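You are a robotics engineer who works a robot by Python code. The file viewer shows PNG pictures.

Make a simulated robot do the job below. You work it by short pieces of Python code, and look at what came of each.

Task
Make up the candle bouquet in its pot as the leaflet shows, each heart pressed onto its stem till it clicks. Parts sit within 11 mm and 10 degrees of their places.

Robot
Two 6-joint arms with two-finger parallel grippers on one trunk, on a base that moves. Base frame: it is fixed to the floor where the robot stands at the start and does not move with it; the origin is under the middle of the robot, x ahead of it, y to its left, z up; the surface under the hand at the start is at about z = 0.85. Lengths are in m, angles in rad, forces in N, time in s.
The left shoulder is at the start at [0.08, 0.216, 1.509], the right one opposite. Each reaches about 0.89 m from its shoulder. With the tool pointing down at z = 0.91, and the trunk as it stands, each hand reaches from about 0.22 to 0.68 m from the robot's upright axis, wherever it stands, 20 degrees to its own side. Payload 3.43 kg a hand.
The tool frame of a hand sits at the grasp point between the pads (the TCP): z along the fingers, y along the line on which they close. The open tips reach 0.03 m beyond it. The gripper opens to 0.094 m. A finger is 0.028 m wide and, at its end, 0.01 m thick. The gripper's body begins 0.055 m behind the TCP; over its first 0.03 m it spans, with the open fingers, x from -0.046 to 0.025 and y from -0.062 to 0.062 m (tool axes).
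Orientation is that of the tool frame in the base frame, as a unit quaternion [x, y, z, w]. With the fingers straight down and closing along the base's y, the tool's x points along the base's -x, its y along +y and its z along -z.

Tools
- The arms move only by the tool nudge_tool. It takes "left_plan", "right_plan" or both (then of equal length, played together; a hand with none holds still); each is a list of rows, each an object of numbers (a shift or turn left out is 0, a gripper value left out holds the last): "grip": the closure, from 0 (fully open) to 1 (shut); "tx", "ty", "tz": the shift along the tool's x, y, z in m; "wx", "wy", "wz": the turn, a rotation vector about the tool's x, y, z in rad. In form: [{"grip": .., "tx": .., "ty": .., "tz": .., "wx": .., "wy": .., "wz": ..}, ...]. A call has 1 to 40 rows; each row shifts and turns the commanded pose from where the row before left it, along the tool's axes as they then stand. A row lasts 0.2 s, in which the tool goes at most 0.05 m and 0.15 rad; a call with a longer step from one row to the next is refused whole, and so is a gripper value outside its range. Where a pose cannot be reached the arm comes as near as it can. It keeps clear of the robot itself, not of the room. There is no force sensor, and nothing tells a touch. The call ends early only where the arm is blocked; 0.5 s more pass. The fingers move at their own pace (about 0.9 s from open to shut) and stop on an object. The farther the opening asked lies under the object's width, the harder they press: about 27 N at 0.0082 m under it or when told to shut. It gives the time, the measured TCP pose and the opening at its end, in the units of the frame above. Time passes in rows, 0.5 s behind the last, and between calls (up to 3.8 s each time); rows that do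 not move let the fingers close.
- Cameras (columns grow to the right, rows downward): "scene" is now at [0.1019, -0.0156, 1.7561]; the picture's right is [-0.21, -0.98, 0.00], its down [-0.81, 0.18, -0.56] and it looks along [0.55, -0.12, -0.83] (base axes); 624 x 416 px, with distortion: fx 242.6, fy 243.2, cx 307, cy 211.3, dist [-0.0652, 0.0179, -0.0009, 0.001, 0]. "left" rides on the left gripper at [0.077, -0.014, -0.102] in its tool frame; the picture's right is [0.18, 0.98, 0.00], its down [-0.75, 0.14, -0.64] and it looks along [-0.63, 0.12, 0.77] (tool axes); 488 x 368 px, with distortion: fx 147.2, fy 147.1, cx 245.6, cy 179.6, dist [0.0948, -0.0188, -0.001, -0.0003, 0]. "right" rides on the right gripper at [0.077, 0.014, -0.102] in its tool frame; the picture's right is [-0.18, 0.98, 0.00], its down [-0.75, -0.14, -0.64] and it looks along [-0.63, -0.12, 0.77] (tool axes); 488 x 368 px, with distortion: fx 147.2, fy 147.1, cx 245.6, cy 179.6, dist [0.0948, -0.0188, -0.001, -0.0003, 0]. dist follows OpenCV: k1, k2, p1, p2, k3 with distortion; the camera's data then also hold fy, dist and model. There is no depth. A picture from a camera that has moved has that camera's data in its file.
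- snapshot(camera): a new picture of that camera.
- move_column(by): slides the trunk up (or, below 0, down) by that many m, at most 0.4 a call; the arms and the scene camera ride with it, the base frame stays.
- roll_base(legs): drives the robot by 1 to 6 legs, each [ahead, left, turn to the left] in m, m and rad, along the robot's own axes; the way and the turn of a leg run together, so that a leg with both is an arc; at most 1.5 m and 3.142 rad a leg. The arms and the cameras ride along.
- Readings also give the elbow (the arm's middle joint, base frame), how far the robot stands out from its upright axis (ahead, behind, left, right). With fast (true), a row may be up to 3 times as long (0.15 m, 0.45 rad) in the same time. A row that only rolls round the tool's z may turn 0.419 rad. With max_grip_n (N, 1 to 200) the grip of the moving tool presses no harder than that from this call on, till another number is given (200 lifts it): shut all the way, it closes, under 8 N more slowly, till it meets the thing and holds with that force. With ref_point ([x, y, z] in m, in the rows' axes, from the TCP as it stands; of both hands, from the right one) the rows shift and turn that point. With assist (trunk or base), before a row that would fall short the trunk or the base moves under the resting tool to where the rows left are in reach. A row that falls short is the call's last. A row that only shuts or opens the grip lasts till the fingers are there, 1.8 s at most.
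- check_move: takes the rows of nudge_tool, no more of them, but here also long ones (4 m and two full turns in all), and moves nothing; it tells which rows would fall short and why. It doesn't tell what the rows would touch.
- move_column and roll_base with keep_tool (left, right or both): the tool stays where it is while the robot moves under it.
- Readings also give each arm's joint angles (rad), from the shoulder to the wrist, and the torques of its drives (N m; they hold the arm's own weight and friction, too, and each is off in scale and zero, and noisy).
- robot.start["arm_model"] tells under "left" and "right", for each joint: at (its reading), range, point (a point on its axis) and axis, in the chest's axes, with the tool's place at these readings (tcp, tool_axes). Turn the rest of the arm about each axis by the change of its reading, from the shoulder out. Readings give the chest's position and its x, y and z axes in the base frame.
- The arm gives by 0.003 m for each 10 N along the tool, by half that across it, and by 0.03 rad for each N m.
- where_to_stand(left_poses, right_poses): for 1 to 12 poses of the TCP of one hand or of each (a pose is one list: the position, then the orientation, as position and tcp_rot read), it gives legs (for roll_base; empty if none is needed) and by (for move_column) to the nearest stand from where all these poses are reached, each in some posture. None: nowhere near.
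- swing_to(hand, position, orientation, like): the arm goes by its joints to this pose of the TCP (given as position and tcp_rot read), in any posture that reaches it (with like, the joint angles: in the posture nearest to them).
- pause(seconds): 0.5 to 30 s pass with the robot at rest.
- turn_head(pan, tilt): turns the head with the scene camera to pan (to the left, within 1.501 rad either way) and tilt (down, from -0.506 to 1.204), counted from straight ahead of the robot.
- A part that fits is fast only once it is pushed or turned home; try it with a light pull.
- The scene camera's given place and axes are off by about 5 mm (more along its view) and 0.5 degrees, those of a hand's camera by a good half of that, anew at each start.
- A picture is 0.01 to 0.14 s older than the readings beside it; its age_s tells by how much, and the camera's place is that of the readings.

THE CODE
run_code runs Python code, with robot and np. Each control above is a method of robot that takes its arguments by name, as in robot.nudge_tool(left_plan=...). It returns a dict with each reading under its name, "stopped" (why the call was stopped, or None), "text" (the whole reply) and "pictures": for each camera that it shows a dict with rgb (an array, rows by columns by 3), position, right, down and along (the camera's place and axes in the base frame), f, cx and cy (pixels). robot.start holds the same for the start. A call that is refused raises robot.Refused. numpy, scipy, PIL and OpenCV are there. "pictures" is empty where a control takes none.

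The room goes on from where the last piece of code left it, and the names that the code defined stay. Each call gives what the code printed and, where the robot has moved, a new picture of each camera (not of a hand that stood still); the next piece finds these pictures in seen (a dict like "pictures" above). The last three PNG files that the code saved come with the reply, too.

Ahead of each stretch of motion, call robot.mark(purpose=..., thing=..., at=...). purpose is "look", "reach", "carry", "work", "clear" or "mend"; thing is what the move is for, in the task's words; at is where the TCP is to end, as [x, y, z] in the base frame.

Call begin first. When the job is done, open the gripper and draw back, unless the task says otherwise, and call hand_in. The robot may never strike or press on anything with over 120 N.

Request:
begin()

```text
The code runs in /workdir/runs/start0.
time_s: 0.0
left_position: [0.6099, 0.1893, 1.1128]
left_tcp_rot: [-0.001, 1.0, 0.001, -0.001]
left_grip_width: 0.0937
left_joint angles: [-0.051, 0.565, 0.0, 1.428, 0.0, -1.991, 0.051]
left_joint torques: [-0.3, 15.7, 0.39, 6.33, -0.09, -0.06, -0.02]
left_elbow: [0.3028, 0.2048, 1.2229]
right_position: [0.5048, -0.3888, 1.0003]
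right_tcp_rot: [0.0, 1.0, 0.0, 0.0]
right_grip_width: 0.0942
right_joint angles: [0.386, 0.297, 0.0, 1.491, 0.0, -1.787, -0.386]
right_joint torques: [0.26, 16.47, 0.1, 7.89, 0.1, 0.05, 0.03]
right_elbow: [0.2096, -0.2666, 1.173]
trunk travel left (down, up): [-0.84, 0.0]
robot x, y, heading: [0.0012, -0.0019, 0.003]
stands out: [0.656, 0.332, 0.304, 0.451]
chest position: [0.0001, 0.0008, 1.5084]
chest axes: [[1.0, 0.0, -0.0003], [0.0, 1.0, 0.0], [0.0003, 0.0, 1.0]]
head pan, tilt: [-0.215, 0.976]
at 0 s; pictures: scene, right, left
```

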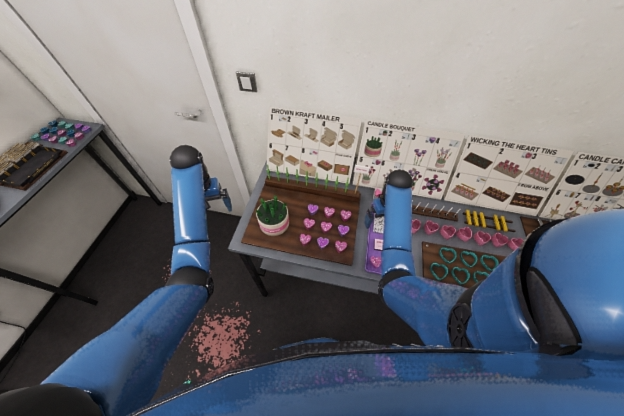

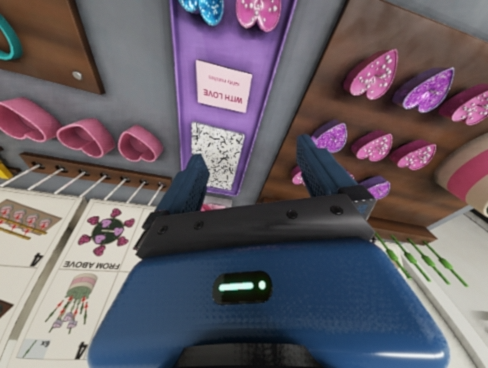

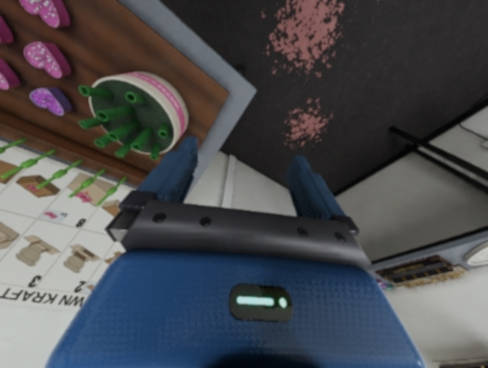

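```python
from PIL import Image
import cv2, json
print(robot.start.keys())
for k,v in robot.start['pictures'].items():
    print(k, {kk:(vv if kk!='rgb' else vv.shape) for kk,vv in v.items()})
print(robot.start['arm_model'])
def crop(img, box, s, name):
    im=Image.fromarray(img).crop(box); im=im.resize((int(im.width*s),int(im.height*s)),Image.LANCZOS); im.save(name)
P=robot.start['pictures']
crop(P['scene']['rgb'],(340,105,480,215),8,'a.png')
crop(P['scene']['rgb'],(225,140,425,290),6,'b.png')
im=np.ascontiguousarray(P['right']['rgb'][::-1,::-1])
crop(im,(0,0,488,368),3,'c.png')
```

```text
dict_keys(['stopped', 'text', 'time_s', 'left_position', 'left_tcp_rot', 'left_grip_width', 'left_joint angles', 'left_joint torques', 'left_elbow', 'right_position', 'right_tcp_rot', 'right_grip_width', 'right_joint angles', 'right_joint torques', 'right_elbow', 'trunk travel left (down, up)', 'robot x, y, heading', 'stands out', 'chest position', 'chest axes', 'head pan, tilt', 'pictures', 'arm_model'])
scene {'position': array([ 0.1019, -0.0156,  1.7561]), 'right': array([-0.2133, -0.977 ,  0.    ]), 'down': array([-0.8091,  0.1766, -0.5605]), 'along': array([ 0.5476, -0.1196, -0.8281]), 'f': 242.6, 'cx': 307.0, 'cy': 211.3, 'fy': 243.2, 'dist': array([-0.0652,  0.0179, -0.0009,  0.001 ,  0.    ]), 'model': 'radial', 'age_s': 0.096, 'rgb': (416, 624, 3)}
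right {'position': array([ 0.4279, -0.3737,  1.1021]), 'right': array([1.842e-01, 9.829e-01, 4.000e-04]), 'down': array([ 0.7545, -0.1416,  0.6408]), 'along': array([ 0.6299, -0.1177, -0.7677]), 'f': 147.2, 'cx': 245.6, 'cy': 179.6, 'fy': 147.1, 'dist': array([ 0.0948, -0.0188, -0.001 , -0.0003,  0.    ]), 'model': 'radial', 'age_s': 0.095, 'rgb': (368, 488, 3)}
left {'position': array([0.5317, 0.175 , 1.2141]), 'right': array([-1.838e-01,  9.830e-01,  1.000e-04]), 'down': array([0.7525, 0.1407, 0.6433]), 'along': array([ 0.6324,  0.1184, -0.7655]), 'f': 147.2, 'cx': 245.6, 'cy': 179.6, 'fy': 147.1, 'dist': array([ 0.0948, -0.0188, -0.001 , -0.0003,  0.    ]), 'model': 'radial', 'age_s': 0.096, 'rgb': (368, 488, 3)}
{'left': {'at': [-0.05114, 0.56461, 0.0, 1.4275, 0.0, -1.99194, 0.05114], 'range': [[-1.8675, 1.8675], [-1.15192, 2.16421], [0.0, 0.0], [0.03491, 2.56563], [-2.86234, 2.86234], [-2.00713, 2.00713], [-3.00197, 3.00197]], 'point': [[0.0796, 0.2157, 0.1021], [0.0796, 0.2157, 0.0002], [0.1377, 0.2127, -0.0916], [0.3046, 0.2042, -0.2861], [0.4123, 0.1986, -0.2783], [0.6091, 0.1886, -0.1899], [0.6091, 0.1886, -0.2599]], 'axis': [[-0.0003, 0.0, 1.0], [-0.0512, -0.9987, 0.0], [0.0, 0.0, 0.0], [-0.0512, -0.9987, 0.0], [-0.9113, 0.0467, -0.4092], [-0.0511, -0.9987, 0.0], [-0.0003, 0.0, 1.0]], 'slides': [False, False, False, False, False, False, False], 'tcp': [0.6091, 0.1886, -0.3949], 'tool_axes': [[-1.0, 0.0, -0.0003], [0.0, 1.0, 0.0], [0.0003, 0.0, -1.0]]}, 'right': {'at': [0.38642, 0.29706, 0.0, 1.49016, 0.0, -1.78739, -0.38642], 'range': [[-1.8675, 1.8675], [-1.15192, 2.16421], [0.0, 0.0], [0.03491, 2.56563], [-2.86234, 2.86234], [-2.00713, 2.00713], [-3.00197, 3.00197]], 'point': [[0.0796, -0.2156, 0.1021], [0.0796, -0.2156, 0.0002], [0.1091, -0.2276, -0.1037], [0.2107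, -0.2689, -0.3354], [0.31, -0.3093, -0.3497], [0.5054, -0.3888, -0.3033], [0.5054, -0.3888, -0.3733]], 'axis': [[0.0003, 0.0, -1.0], [-0.3769, -0.9263, -0.0001], [0.0, 0.0, 0.0], [-0.3769, -0.9263, -0.0001], [0.9046, -0.3681, 0.2151], [-0.3769, -0.9262, 0.0], [0.0002, -0.0001, -1.0]], 'slides': [False, False, False, False, False, False, False], 'tcp': [0.5054, -0.3888, -0.5083], 'tool_axes': [[-1.0, 0.0, -0.0002], [0.0, 1.0, -0.0001], [0.0002, -0.0001, -1.0]]}}
at 0 s; pictures: a.png, b.png, c.png
```

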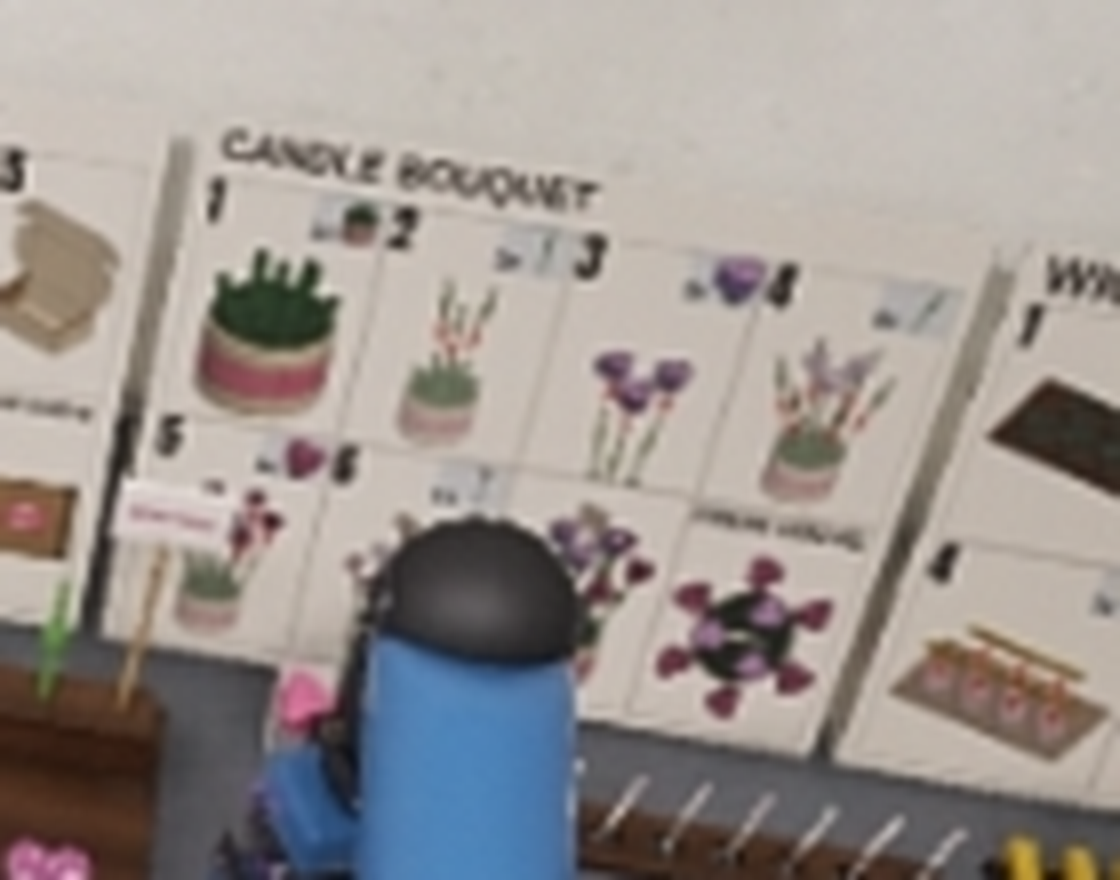

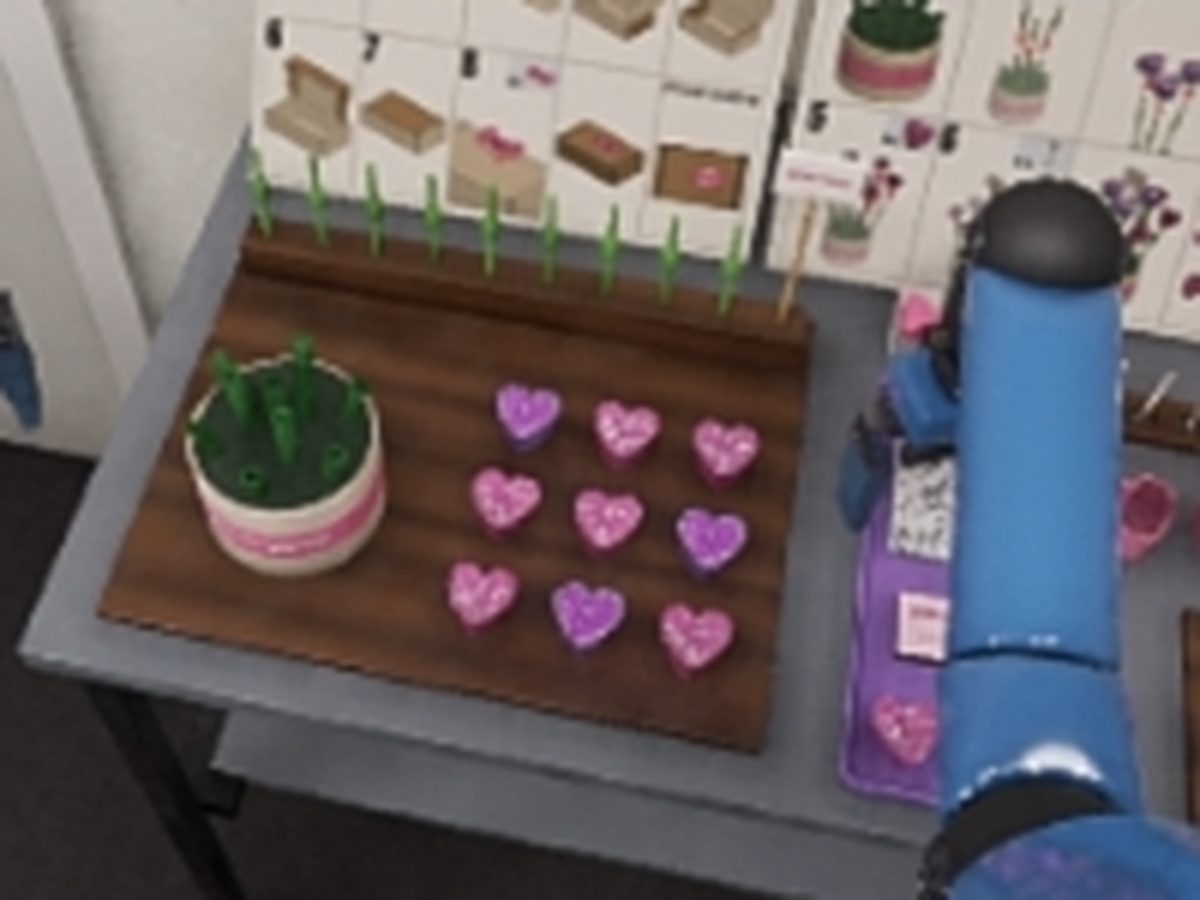

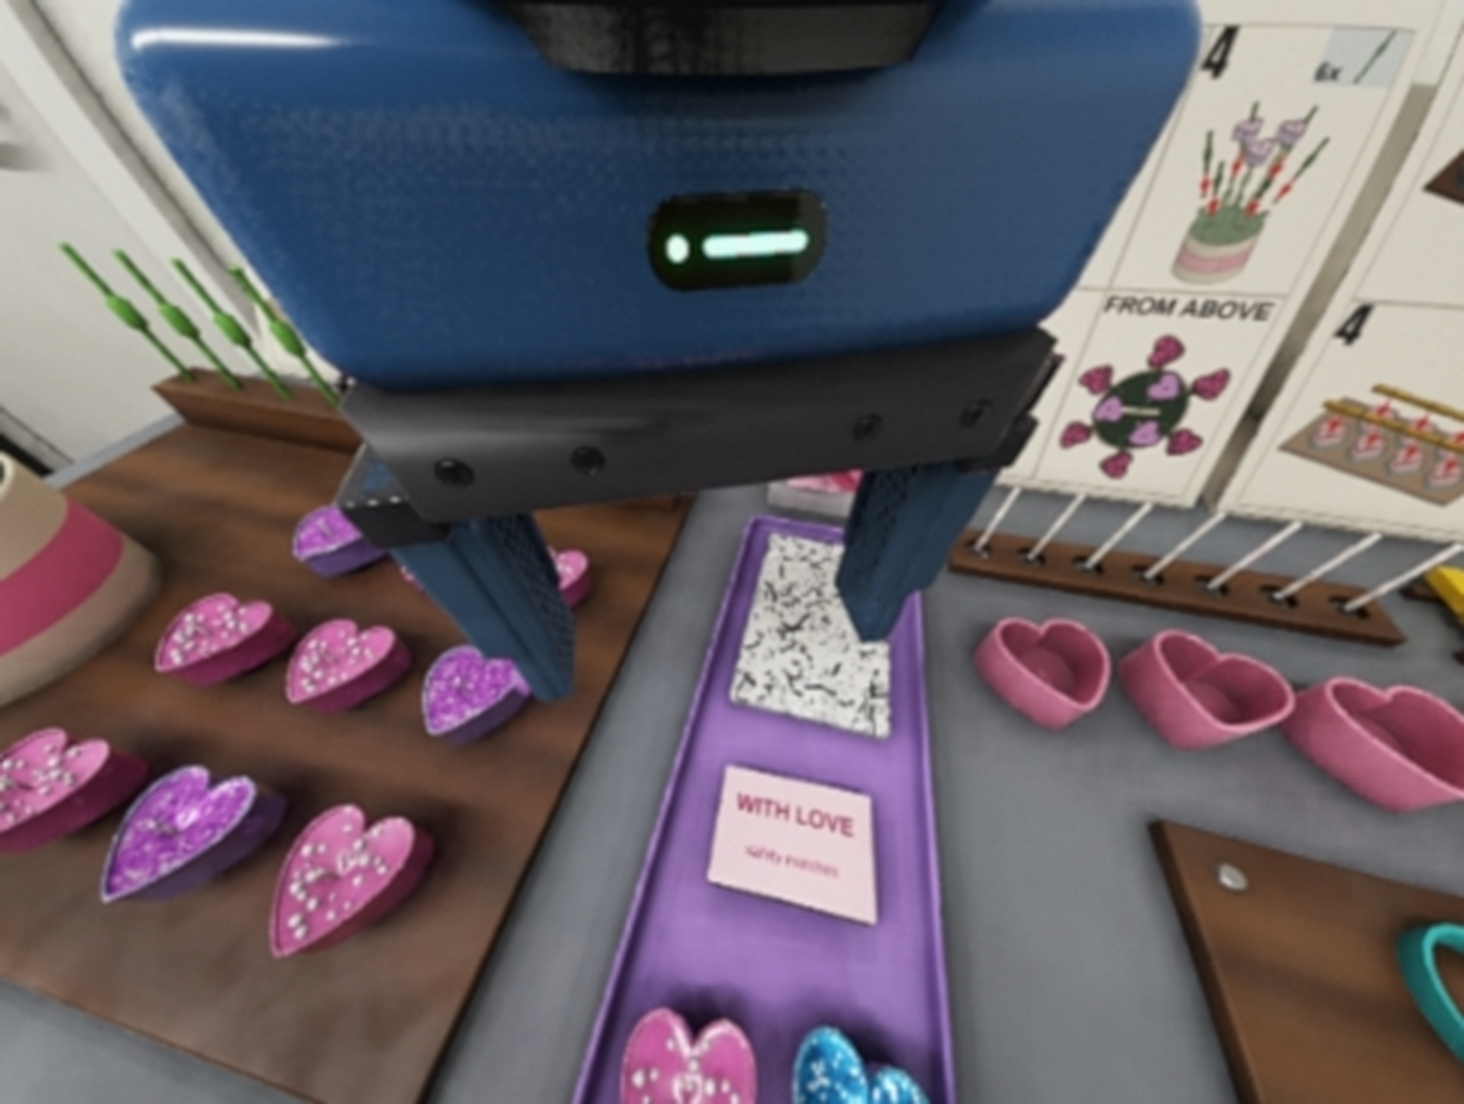

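```python
from scipy.spatial.transform import Rotation as Rot
from scipy.optimize import least_squares
from PIL import ImageDraw
np.set_printoptions(precision=4,suppress=True,linewidth=160)
def Kof(c): return np.array([[c['f'],0,c['cx']],[0,c.get('fy',c['f']),c['cy']],[0,0,1.]])
def Rof(c):
    R=np.array([c['right'],c['down'],c['along']],float)
    u,s,vt=np.linalg.svd(R); return u@vt
def proj(c,X):
    X=np.atleast_2d(np.array(X,float)); Y=(X-c['position'])@Rof(c).T
    x=Y[:,0]/Y[:,2]; y=Y[:,1]/Y[:,2]; k1,k2,p1,p2,k3=c['dist']; r2=x*x+y*y
    d=1+k1*r2+k2*r2**2+k3*r2**3
    xd=x*d+2*p1*x*y+p2*(r2+2*x*x); yd=y*d+p1*(r2+2*y*y)+2*p2*x*y
    return np.c_[c['f']*xd+c['cx'],c['fy']*yd+c['cy']]
def ray(c,uv):
    p=cv2.undistortPointsIter(np.array(uv,float).reshape(-1,1,2),Kof(c),np.array(c['dist'],float),None,None,(3,100,1e-10)).reshape(-1,2)
    d=np.c_[p,np.ones(len(p))]@Rof(c); return d/np.linalg.norm(d,axis=1)[:,None]
def onz(c,uv,z):
    d=ray(c,uv); t=(z-c['position'][2])/d[:,2]; return c['position']+d*t[:,None]
def tri(obs):
    A=np.zeros((3,3));b=np.zeros(3)
    for c,uv in obs:
        d=ray(c,uv)[0]; M=np.eye(3)-np.outer(d,d); w=(c['f'])**2; A+=M*w; b+=w*M@c['position']
    X=np.linalg.solve(A,b)
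    r=least_squares(lambda X:np.concatenate([proj(c,X)[0]-np.array(uv) for c,uv in obs]),X)
    return r.x, r.fun
def zoom(c,box,s,name,flip=False,pts=None,grid=10,gam=1.0,lines=None):
    img=c['rgb'] if isinstance(c,dict) else c
    if gam!=1: img=(255*(img/255.)**gam).astype(np.uint8)
    x0,y0,x1,y1=box
    im=Image.fromarray(img).crop(box); im=im.resize((int(im.width*s),int(im.height*s)),Image.BICUBIC)
    W,H=im.size
    if flip: im=im.rotate(180)
    def T(u,v):
        a,b=(u-x0+.5)*s,(v-y0+.5)*s
        return (W-a,H-b) if flip else (a,b)
    d=ImageDraw.Draw(im)
    if grid:
        for u in range(-(-x0//grid)*grid,x1,grid):
            a,_=T(u,y0); d.line([(a,0),(a,8)],fill=(255,255,0)); d.text((a+2,8),str(u),fill=(255,255,0))
        for v in range(-(-y0//grid)*grid,y1,grid):
            _,b=T(x0,v); d.line([(0,b),(8,b)],fill=(255,255,0)); d.text((10,b-5),str(v),fill=(255,255,0))
        for u in range(-(-x0//grid)*grid,x1,grid):
            for v in range(-(-y0//grid)*grid,y1,grid):
                a,b=T(u,v); d.rectangle([a-.5,b-.5,a+.5,b+.5],fill=(255,255,0))
    if pts is not None:
        for p in pts:
            a,b=T(*p); d.ellipse([a-2,b-2,a+2,b+2],outline=(255,0,0))
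    if lines is not None:
        for L in lines:
            d.line([T(*p) for p in L],fill=(0,255,255))
    im.save(name); return im
S0=P['scene'];R0=P['right'];L0=P['left']
zoom(S0,(245,150,375,265),10,'a.png')
zoom(L0,(0,0,210,220),6,'b.png',flip=False,gam=0.7)
zoom(R0,(270,30,488,300),5,'c.png')
```

```text
at 0 s; pictures: a.png, b.png, c.png
```

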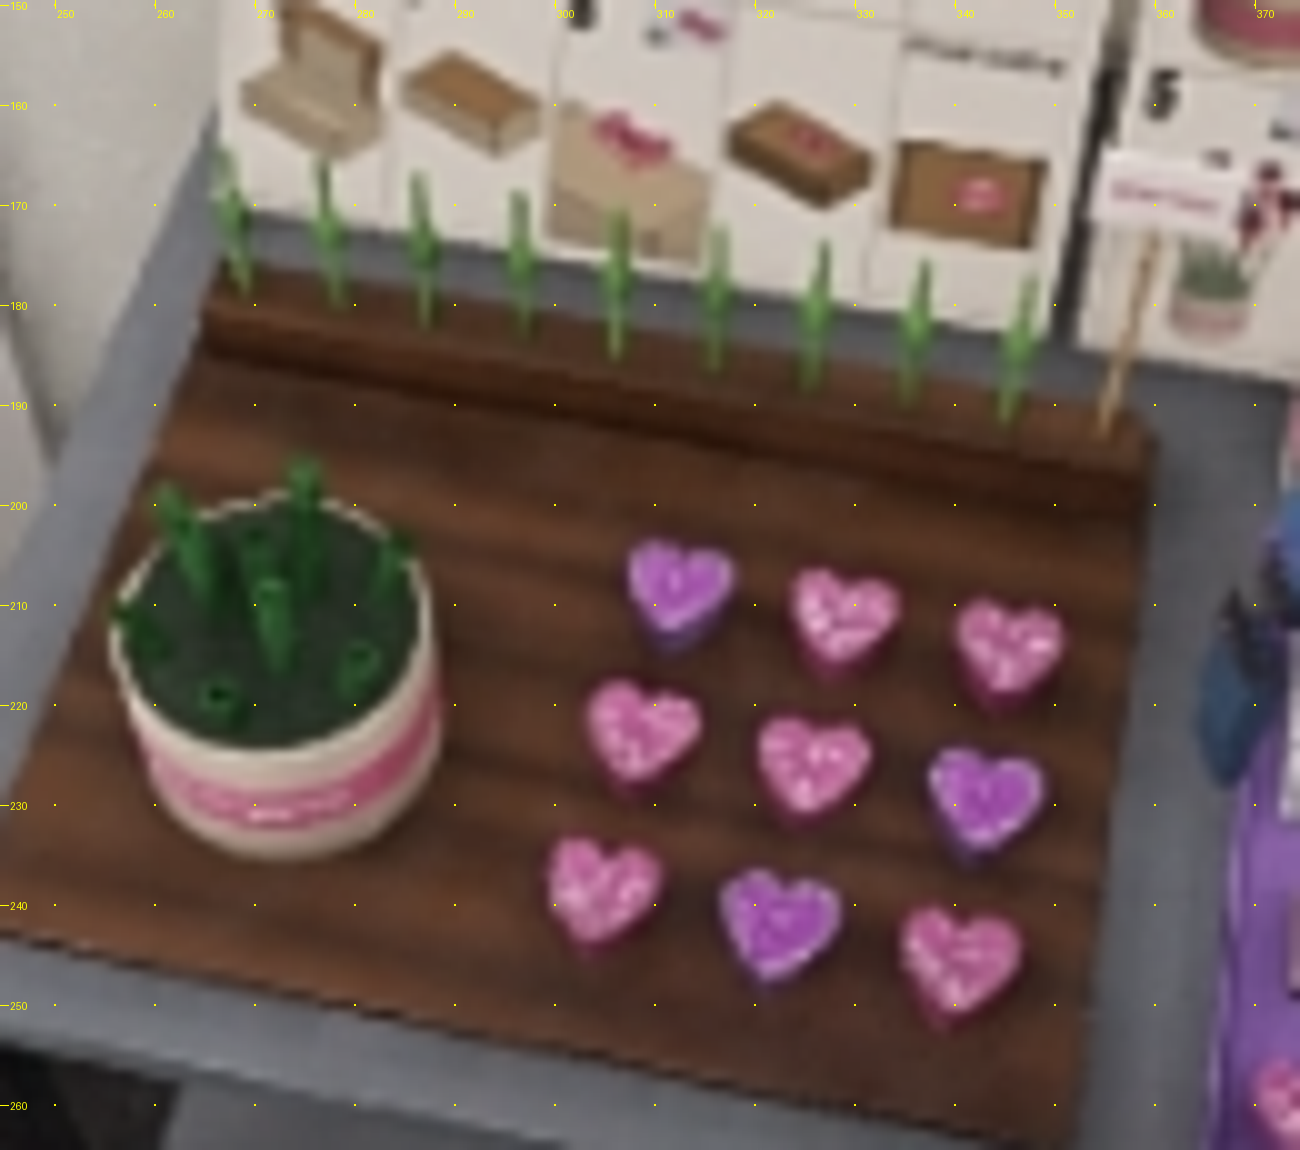

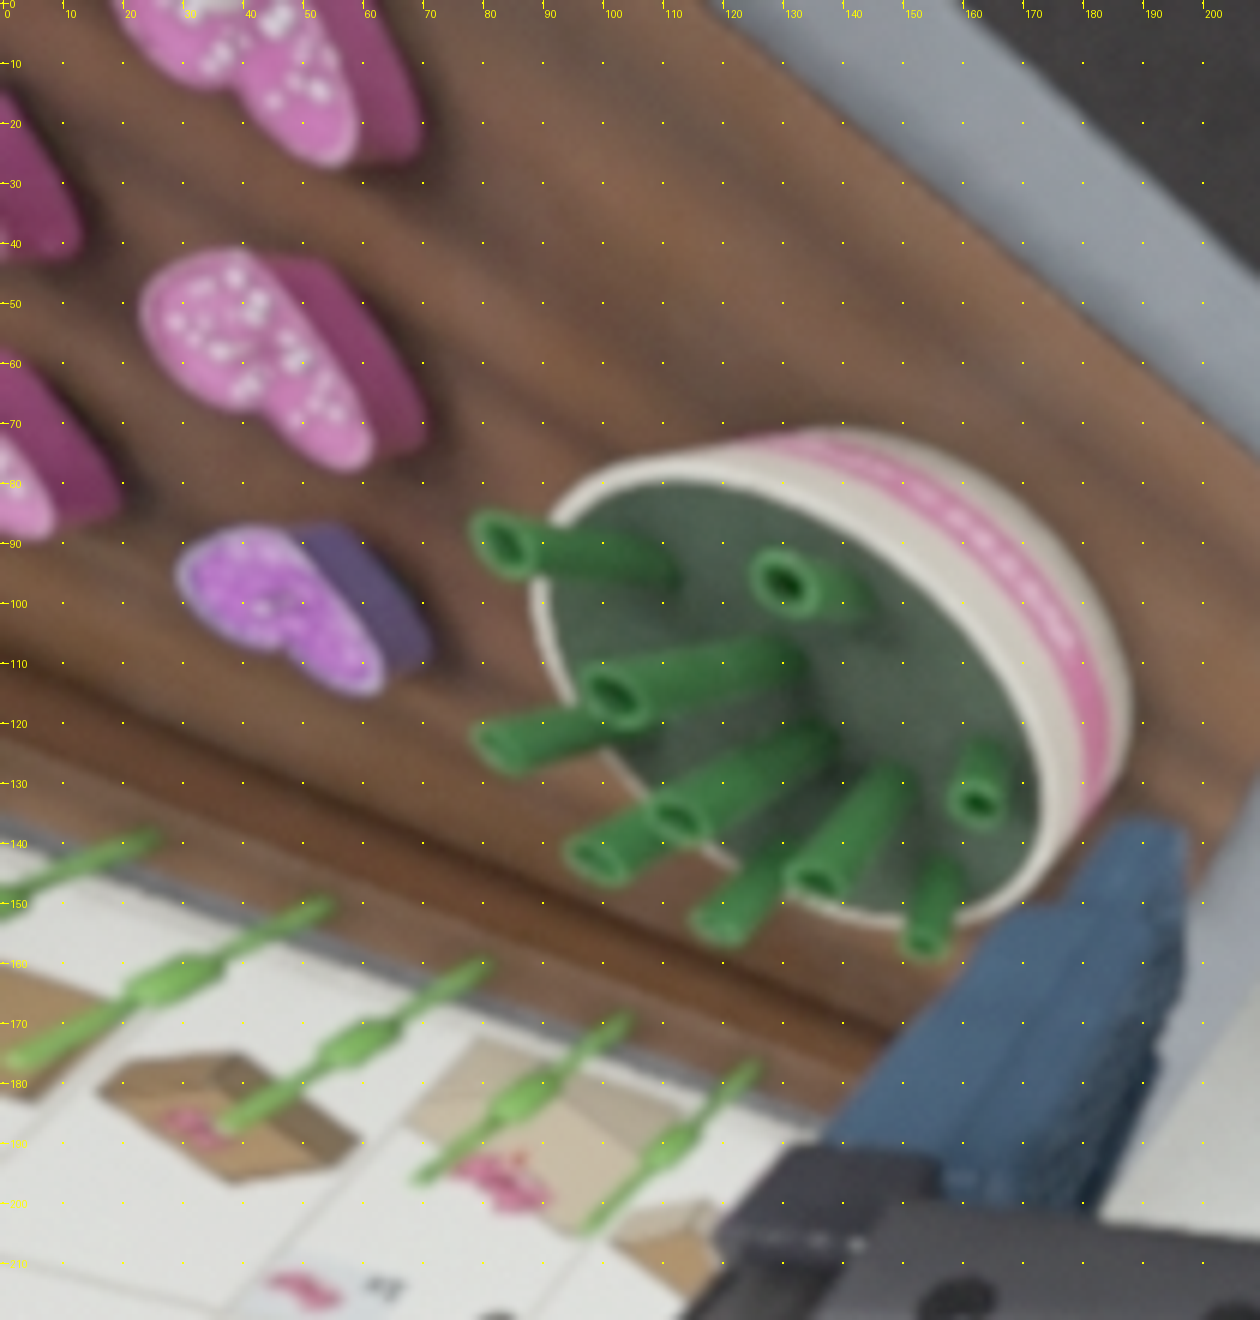

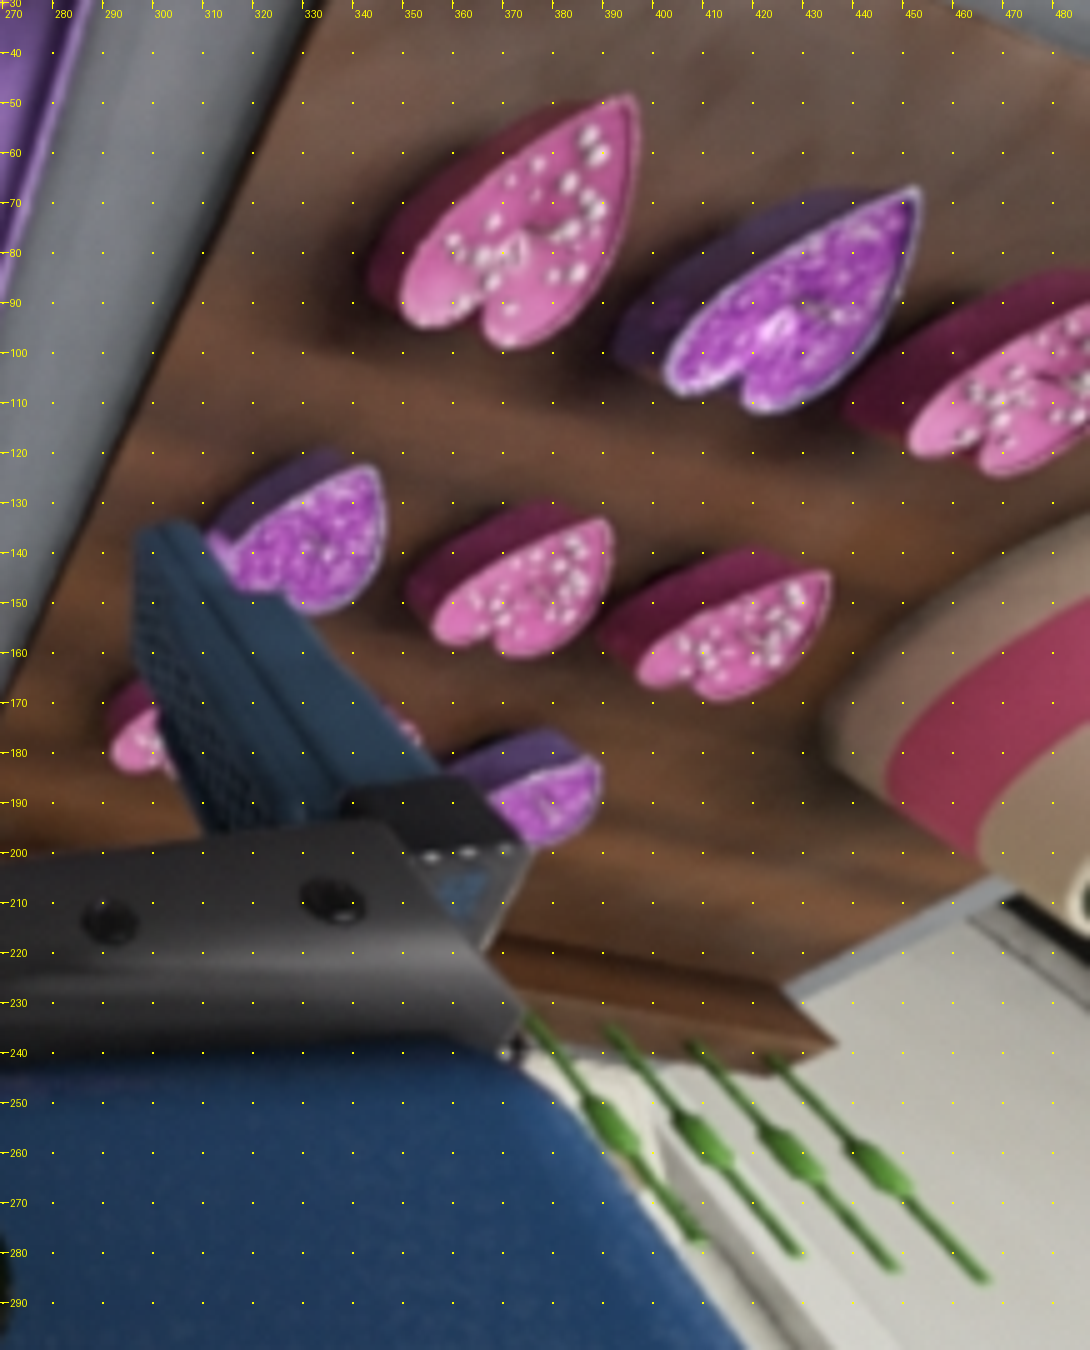

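```python
tops_S=[(266.6,164.8),(276.5,165.8),(286.2,167),(296.3,168.7),(306.3,170.4),(316.5,172),(327,173.6),(337.2,175.5),(347.7,177.2)]
tops_L=[(96.5,204.5),(69,196),(36.5,187.5),(2,176.3)]
tops_R=[(466.5,285.3),(448.5,283.3),(429,280.3),(409,277.5)]
bot_S=[(269,178.5),(278.3,180.3),(287.3,182),(297,183.5),(306.2,185.3),(316,187),(325.6,188.5),(335.3,190),(345,191.7)]
bot_L=[(125,177),(104,169),(80.5,160),(54,150),(25,139)]
bot_R=[(423.5,241),(407.5,238.5),(391,235),(375,232.5)]
for i in range(4):
    print('top',i,*tri([(S0,tops_S[i]),(L0,tops_L[i]),(R0,tops_R[i])]))
for i in range(4):
    print('bot',i,*tri([(S0,bot_S[i]),(L0,bot_L[i]),(R0,bot_R[i])]))
# heart tips
print(tri([(S0,(339.5,250.8)),(R0,(395.5,48.5))]))
print(tri([(S0,(321.5,247.5)),(R0,(453,66.5))]))
print(tri([(S0,(342.3,234.5)),(R0,(344,122.5))]))
print(tri([(S0,(312,208)),(L0,(45,100)),(R0,(378,190))]))
# sockets
for n,a,b in [('front',(266.3,219.2),(130.5,96.5)),('fr',(280.3,215.8),(84,90.5)),('in_f',(271.5,208.8),(102,115)),('c',(270,203.5),(112,135.5)),('inl',(261.5,199),(135.5,146)),('inr',(274.8,196.3),(98.5,142.5)),('fl',(257,210.8),(162.5,133)),('br',(284.3,204),(83,123))]:
    print(n,*tri([(S0,a),(L0,b)]))
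print(onz(S0,[(242,241.5),(351.7,264.5),(359.5,197)],0.86))
print(onz(S0,[(228,249),(267,162),(354,184),(443,202)],0.85))
```

```text
top 0 [ 0.8174 -0.0612  1.0078] [14.6927  6.5214  4.9539 -0.219   0.503   4.5266]
top 1 [ 0.7989 -0.0978  1.0085] [14.1125  7.2068  4.1015 -0.057   0.5617  4.3568]
top 2 [ 0.7807 -0.1347  1.0096] [13.9414  7.5701  3.8235 -0.9573  0.4922  5.1701]
top 3 [ 0.7624 -0.17    1.01  ] [13.1175  7.6619  3.2751 -0.9126  0.5797  4.9324]
bot 0 [ 0.8182 -0.0581  0.9264] [13.1426  5.4814  4.2688  1.5661  1.1195  2.6548]
bot 1 [ 0.7993 -0.0949  0.9278] [12.654   5.2816  3.4808  1.3819  1.3155  2.4331]
bot 2 [ 0.7805 -0.1309  0.9284] [12.4257  5.353   3.0062  0.9393  1.4629  2.6699]
bot 3 [ 0.762  -0.166   0.9306] [11.4061  5.4035  2.3549  0.8154  1.5192  2.544 ]
(array([ 0.4594, -0.2253,  0.892 ]), array([0.7189, 1.4088, 0.1835, 0.3527]))
(array([ 0.4885, -0.1599,  0.891 ]), array([0.4889, 1.444 , 0.127 , 0.3848]))
(array([ 0.5267, -0.2554,  0.8913]), array([0.2904, 1.2899, 0.0946, 0.4248]))
(array([ 0.6759, -0.1672,  0.8928]), array([ 0.9361,  1.6143,  0.7277, -1.1914, -0.0767,  2.1087]))
front [0.6101 0.0315 0.9799] [-0.127   0.6226 -0.1181  0.1938]
fr [ 0.6159 -0.0233  0.9791] [-0.0344  0.2989 -0.045   0.0922]
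in_f [0.6329 0.0053 1.0044] [-0.0501  1.2845 -0.1608  0.4113]
c [0.6599 0.0071 1.0049] [ 0.0421  0.8522 -0.0867  0.3041]
inl [0.6684 0.0366 1.0117] [ 0.3229  3.8926 -0.3599  1.4596]
inr [ 0.6768 -0.0153  1.0055] [ 0.3889  3.4892 -0.2776  1.2934]
fl [0.655  0.0622 0.9793] [-0.0758  0.9201 -0.1553  0.3496]
br [ 0.6641 -0.0469  0.978 ] [ 0.0346  1.1473 -0.1277  0.4156]
[[ 0.6047  0.15    0.86  ]
 [ 0.4128 -0.262   0.86  ]
 [ 0.7206 -0.401   0.86  ]]
[[ 0.5877  0.2113  0.85  ]
 [ 1.0506 -0.0076  0.85  ]
 [ 0.8092 -0.4055  0.85  ]
 [ 0.6156 -0.784   0.85  ]]
at 0 s; pictures: none, as the robot has not moved
```

```python
for i in range(4):
    print('SR top',i,*tri([(S0,tops_S[i]),(R0,tops_R[i])]), 'bot',*tri([(S0,bot_S[i]),(R0,bot_R[i])]))
for i in range(4):
    print('SL+1 top',i,*tri([(S0,tops_S[i+1]),(L0,tops_L[i])]), 'bot',*tri([(S0,bot_S[i+1]),(L0,bot_L[i])]))
for i in range(4):
    print('SL top',i,*tri([(S0,tops_S[i]),(L0,tops_L[i])]), 'bot',*tri([(S0,bot_S[i]),(L0,bot_L[i])]))
```

```text
SR top 0 [ 0.8857 -0.0017  0.9846] [-0.5456  1.2327 -0.265   0.568 ] bot [ 0.8882 -0.0006  0.89  ] [-0.4968  1.4475 -0.2829  0.7747]
SR top 1 [ 0.868  -0.0426  0.985 ] [-0.7205  1.5401 -0.3459  0.7022] bot [ 0.8686 -0.0427  0.8907] [-0.4202  1.1747 -0.2377  0.6259]
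SR top 2 [ 0.8516 -0.0823  0.9838] [-0.868   1.7507 -0.4146  0.7949] bot [ 0.8509 -0.0824  0.8885] [-0.4457  1.1995 -0.2521  0.64  ]
SR top 3 [ 0.8328 -0.1237  0.9839] [-0.8714  1.6435 -0.4123  0.7401] bot [ 0.8299 -0.1246  0.8908] [-0.4929  1.2566 -0.276   0.6651]
SL+1 top 0 [ 0.8033 -0.0517  1.0252] [2.6684 5.408  0.432  2.7075] bot [ 0.7951 -0.0455  0.9531] [ 1.2827  4.1012 -0.0125  2.2064]
SL+1 top 1 [ 0.7892 -0.0884  1.0225] [2.3926 5.7181 0.2485 2.6531] bot [ 0.7815 -0.0813  0.95  ] [ 1.01    3.8609 -0.1088  1.9549]
SL+1 top 2 [ 0.7746 -0.1256  1.022 ] [1.8891 5.2276 0.0927 2.241 ] bot [ 0.7702 -0.1208  0.9442] [ 0.8134  3.7029 -0.1738  1.7755]
SL+1 top 3 [ 0.7593 -0.1629  1.0196] [ 1.6133  5.2005 -0.0148  2.0735] bot [ 0.7553 -0.1575  0.9421] [ 0.63    3.4058 -0.2049  1.5327]
SL top 0 [ 0.7658 -0.0182  1.0541] [4.8069 9.506  0.7266 4.2949] bot [ 0.7556 -0.0102  0.9962] [2.4997 7.7041 0.0186 3.7194]
SL top 1 [ 0.7564 -0.0528  1.0494] [4.1245 9.6512 0.4111 4.0735] bot [ 0.7475 -0.0443  0.9894] [ 1.9138  7.0853 -0.1551  3.2533]
SL top 2 [ 0.745  -0.0867  1.048 ] [3.4814 9.437  0.176  3.6931] bot [ 0.7373 -0.0779  0.9844] [ 1.5122  6.6888 -0.2667  2.9054]
SL top 3 [ 0.7333 -0.1222  1.044 ] [ 2.8884  9.1443 -0.008   3.3481] bot [ 0.7284 -0.1153  0.9778] [ 1.2077  6.3464 -0.3369  2.6212]
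at 0 s; pictures: none, as the robot has not moved
```

```python
zoom(R0,(55,195,160,368),8,'a.png',flip=True,grid=0)
zoom(R0,(70,200,140,275),14,'b.png',flip=True,grid=0)
for i in range(4):
    print('SL+2 top',i,*tri([(S0,tops_S[i+2]),(L0,tops_L[i])]), 'bot',*tri([(S0,bot_S[i+2]),(L0,bot_L[i])]))
zoom(S0,(0,0,624,416),2.5,'c.png',grid=50,gam=0.7)
```

```text
SL+2 top 0 [ 0.8428 -0.0884  0.9931] [0.704  1.4691 0.1191 0.8044] bot [ 0.838  -0.0847  0.9047] [ 0.2699  0.8996 -0.0093  0.5319]
SL+2 top 1 [ 0.8252 -0.129   0.9912] [0.614  1.5087 0.0642 0.7639] bot [ 0.8229 -0.1269  0.901 ] [ 0.2169  0.8608 -0.0311  0.4799]
SL+2 top 2 [ 0.8062 -0.1682  0.9932] [0.4323 1.2249 0.0195 0.5702] bot [ 0.804  -0.1659  0.901 ] [ 0.1603  0.7562 -0.0415  0.3943]
SL+2 top 3 [ 0.788  -0.2087  0.9918] [ 0.4358  1.4341 -0.0078  0.6195] bot [ 0.787  -0.2078  0.8992] [ 0.1088  0.6077 -0.0415  0.2975]
at 0 s; pictures: a.png, b.png, c.png
```

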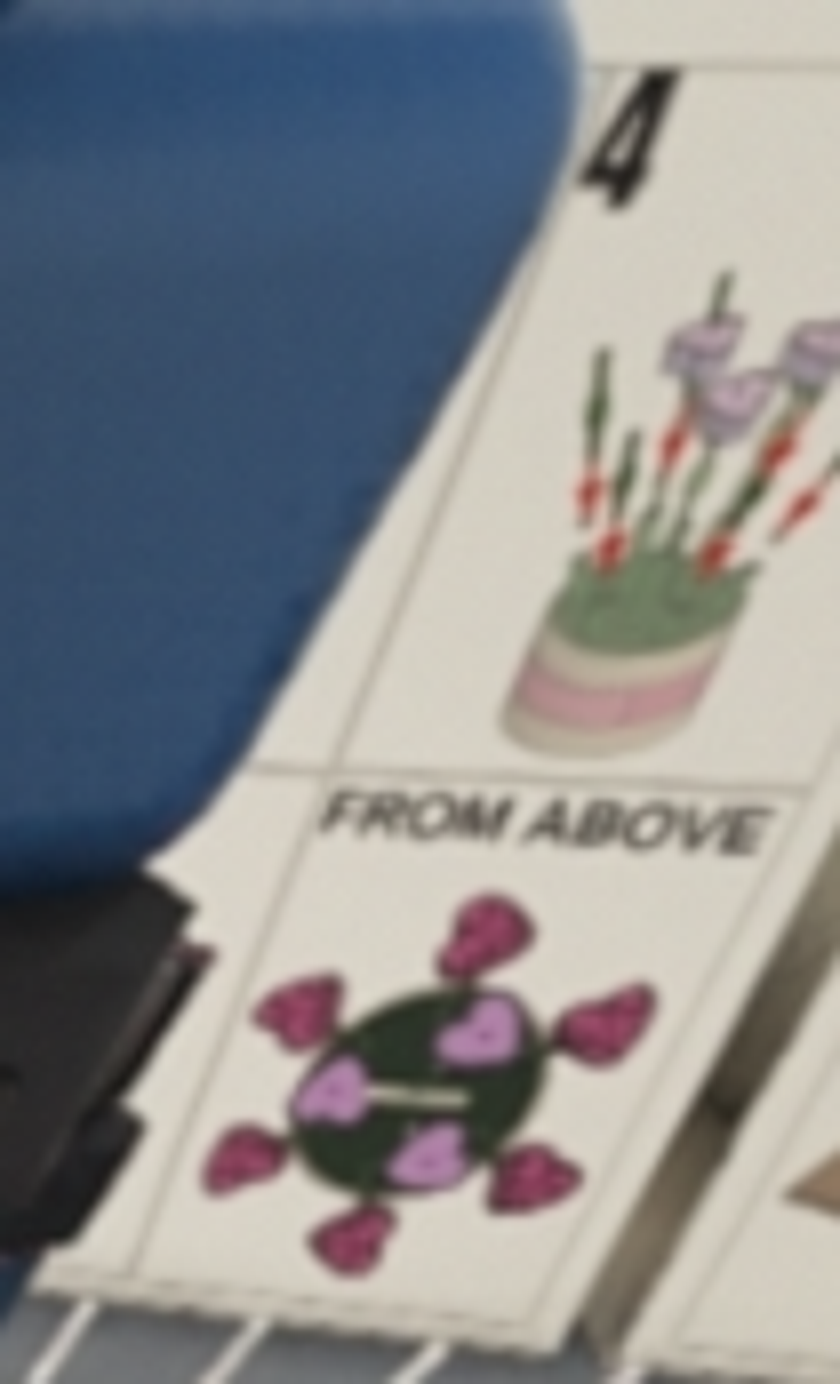

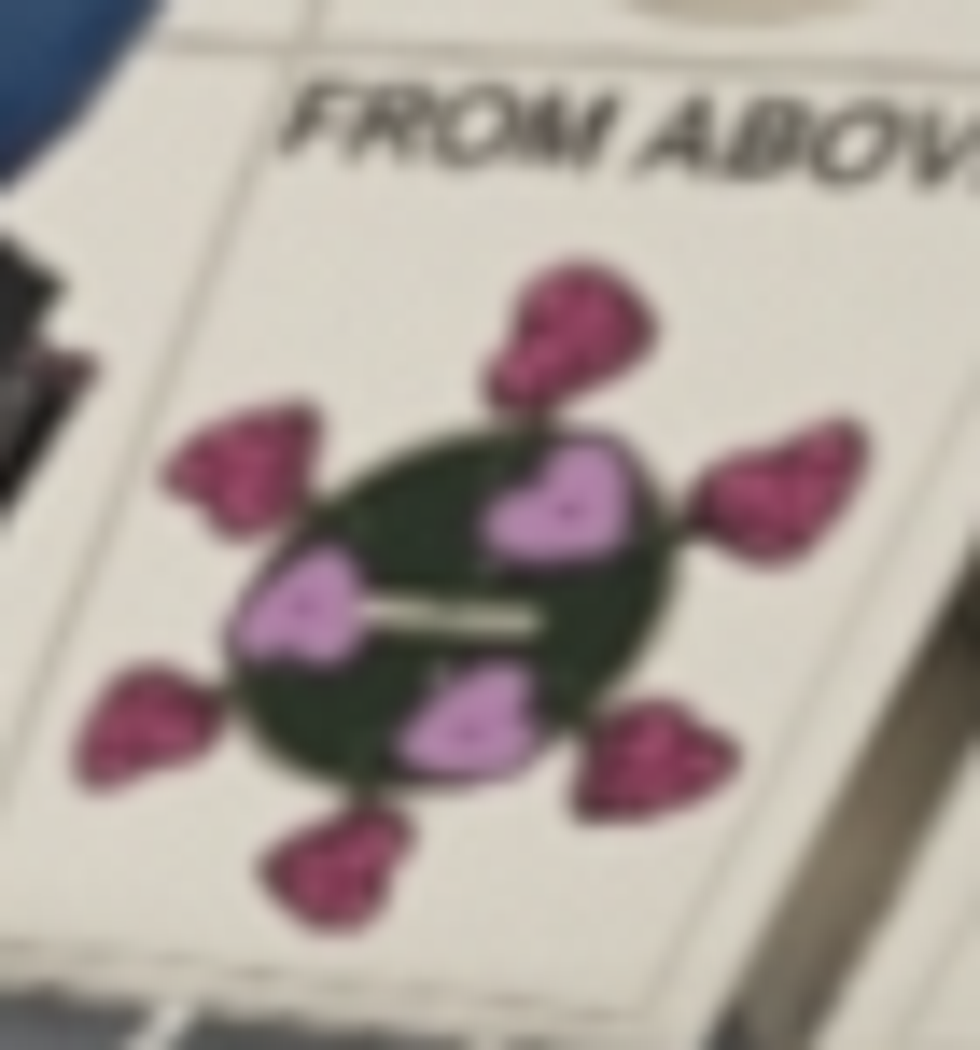

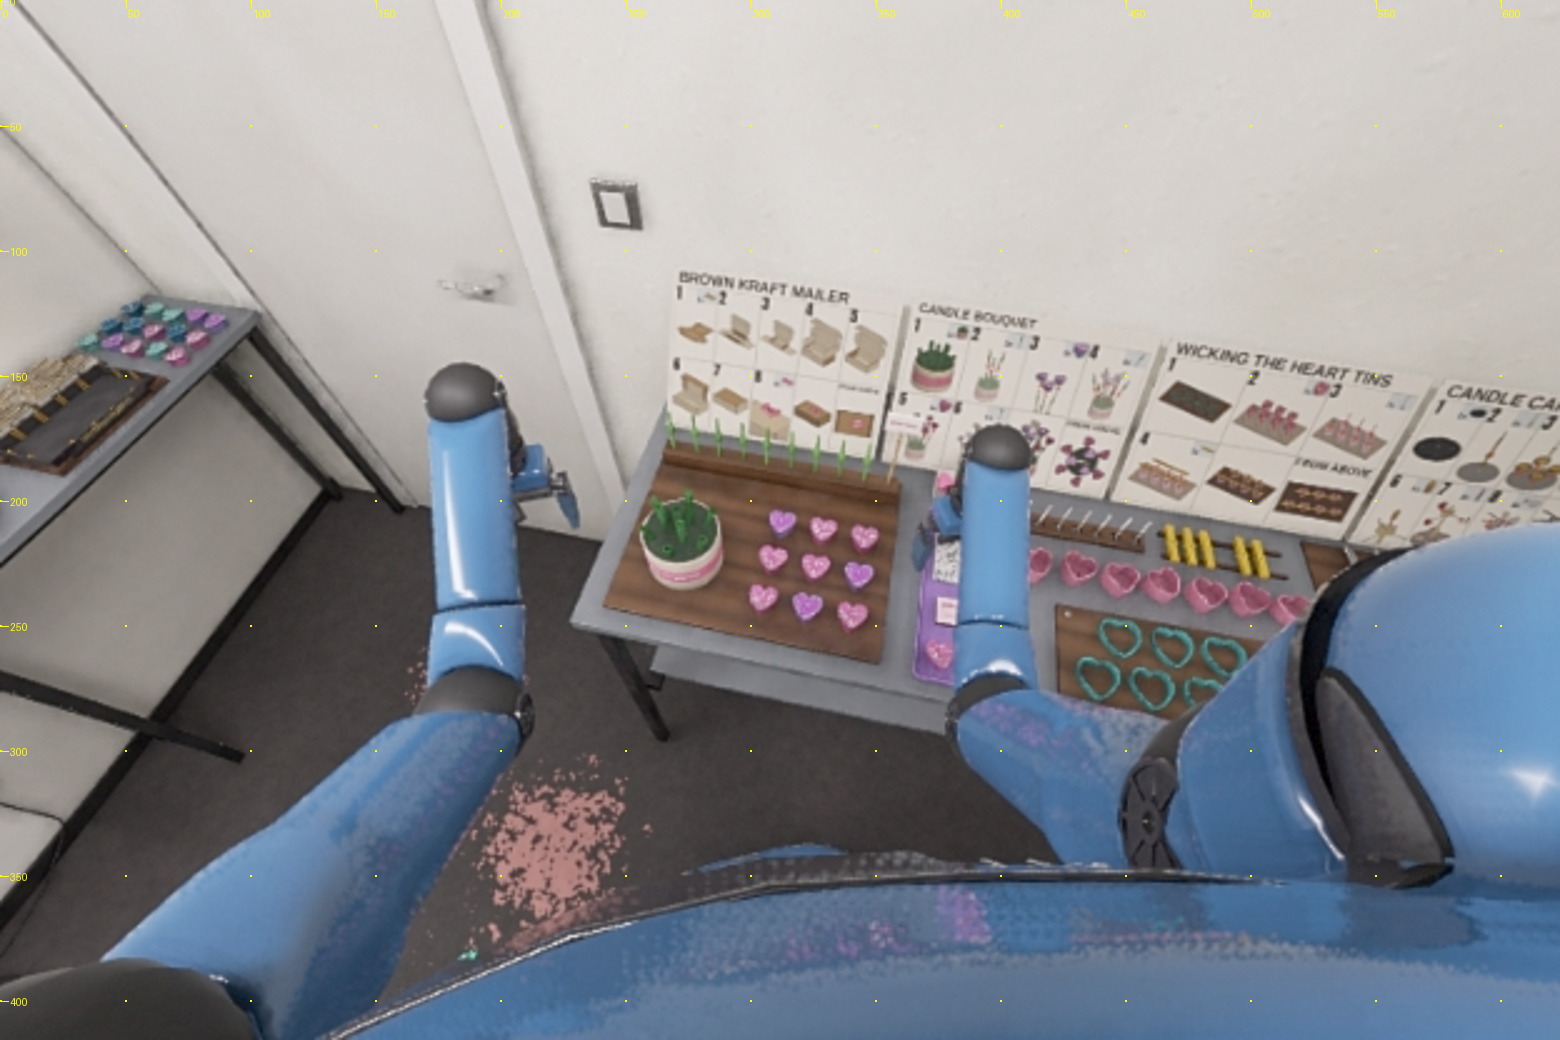

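```python
def sa(x,y): return (340+x/8-.5,105+y/8-.5)
def rb(x,y): return (140-x/14-.5,275-y/14-.5)
def ra(x,y): return (160-x/8-.5,368-y/8-.5)
for a,b in [(sa(766,570),rb(575,335)),(sa(812,612),rb(785,500)),(sa(793,680),rb(645,765)),(sa(722,700),rb(340,865)),(sa(672,663),rb(150,725)),(sa(692,597),rb(250,470)),(sa(780,288),ra(635,135)),(sa(812,752),ra(560,1352))]:
    print(*tri([(S0,a),(R0,b)]))
print({k:v for k,v in robot.start.items() if k not in('pictures','arm_model','text')})
AM=robot.start['arm_model']
IDX=[0,1,3,4,5,6]
def rotm(ax,a):
    x,y,z=ax;c=np.cos(a);s=np.sin(a);C=1-c
    return np.array([[c+x*x*C,x*y*C-z*s,x*z*C+y*s],[y*x*C+z*s,c+y*y*C,y*z*C-x*s],[z*x*C-y*s,z*y*C+x*s,c+z*z*C]])
MOD={}
for h in AM:
    m=AM[h]; ax=np.array(m['axis']); n=np.linalg.norm(ax,axis=1); n[n==0]=1
    MOD[h]=dict(at=np.array(m['at']),pt=np.array(m['point']),ax=ax/n[:,None],tcp=np.array(m['tcp']),R=np.array(m['tool_axes']).T,rng=np.array(m['range']))
def fk(h,q,full=False):
    m=MOD[h];R=np.eye(3);t=np.zeros(3);pts=[];axs=[]
    for j in IDX:
        p=R@m['pt'][j]+t; a=R@m['ax'][j]; pts.append(p);axs.append(a)
        Rj=rotm(a,q[j]-m['at'][j]); R=Rj@R; t=Rj@(t-p)+p
    if full: return R@m['tcp']+t,R@m['R'],np.array(pts),np.array(axs)
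    return R@m['tcp']+t,R@m['R']
for h in MOD:
    print(h,fk(h,np.zeros(7),True))
```

```text
[ 0.7098 -0.7584  0.9328] [0.5913 0.4983 0.2564 0.241 ]
[ 0.6827 -0.7829  0.9169] [0.9372 1.0362 0.3952 0.4906]
[ 0.6649 -0.7755  0.8812] [0.4681 0.6029 0.2019 0.2944]
[ 0.6709 -0.7416  0.8626] [0.6879 0.7717 0.3117 0.3925]
[ 0.6934 -0.712   0.88  ] [0.6047 0.4791 0.281  0.2466]
[ 0.7139 -0.7214  0.9137] [0.6423 0.4494 0.2922 0.2272]
[ 0.7935 -0.7459  1.073 ] [0.374  0.1857 0.147  0.0783]
[ 0.6339 -0.7923  0.8408] [0.686  1.3161 0.2911 0.6519]
{'stopped': None, 'time_s': 0.0, 'left_position': [0.6099, 0.1893, 1.1128], 'left_tcp_rot': [-0.001, 1.0, 0.001, -0.001], 'left_grip_width': 0.0937, 'left_joint angles': [-0.051, 0.565, 0.0, 1.428, 0.0, -1.991, 0.051], 'left_joint torques': [-0.3, 15.7, 0.39, 6.33, -0.09, -0.06, -0.02], 'left_elbow': [0.3028, 0.2048, 1.2229], 'right_position': [0.5048, -0.3888, 1.0003], 'right_tcp_rot': [0.0, 1.0, 0.0, 0.0], 'right_grip_width': 0.0942, 'right_joint angles': [0.386, 0.297, 0.0, 1.491, 0.0, -1.787, -0.386], 'right_joint torques': [0.26, 16.47, 0.1, 7.89, 0.1, 0.05, 0.03], 'right_elbow': [0.2096, -0.2666, 1.173], 'trunk travel left (down, up)': [-0.84, 0.0], 'robot x, y, heading': [0.0012, -0.0019, 0.003], 'stands out': [0.656, 0.332, 0.304, 0.451], 'chest position': [0.0001, 0.0008, 1.5084], 'chest axes': [[1.0, 0.0, -0.0003], [0.0, 1.0, 0.0], [0.0003, 0.0, 1.0]], 'head pan, tilt': [-0.215, 0.976]}
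left (array([ 0.0798,  0.2158, -0.8848]), array([[-1.    ,  0.0001,  0.0001],
       [ 0.0001,  1.    ,  0.0001],
       [-0.0001,  0.0001, -1.    ]]), array([[ 0.0796,  0.2157,  0.1021],
       [ 0.0796,  0.2157,  0.0002],
       [ 0.1167,  0.2157, -0.3622],
       [ 0.0797,  0.2156, -0.4638],
       [ 0.0798,  0.2157, -0.6798],
       [ 0.0798,  0.2157, -0.7498]]), array([[-0.0003,  0.    ,  1.    ],
       [-0.0001, -1.    ,  0.    ],
       [-0.0001, -1.    ,  0.    ],
       [-0.0002, -0.    ,  1.    ],
       [-0.0001, -1.    , -0.0001],
       [-0.0001, -0.0001,  1.    ]]))
right (array([ 0.0798, -0.2156, -0.8848]), array([[-1.    , -0.0001,  0.0004],
       [-0.0001,  1.    , -0.    ],
       [-0.0004, -0.    , -1.    ]]), array([[ 0.0796, -0.2156,  0.1021],
       [ 0.0796, -0.2156,  0.0002],
       [ 0.1167, -0.2156, -0.3621],
       [ 0.0797, -0.2156, -0.4638],
       [ 0.0797, -0.2156, -0.6798],
       [ 0.0798, -0.2156, -0.7498]]), array([[ 0.0003,  0.    , -1.    ],
       [-0.    , -1.    ,  0.    ],
       [-0.    , -1.    ,  0.    ],
       [ 0.0004, -0.    , -1.    ],
       [ 0.0001, -1.    ,  0.    ],
       [ 0.0004, -0.    , -1.    ]]))
at 0 s; pictures: none, as the robot has not moved
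```

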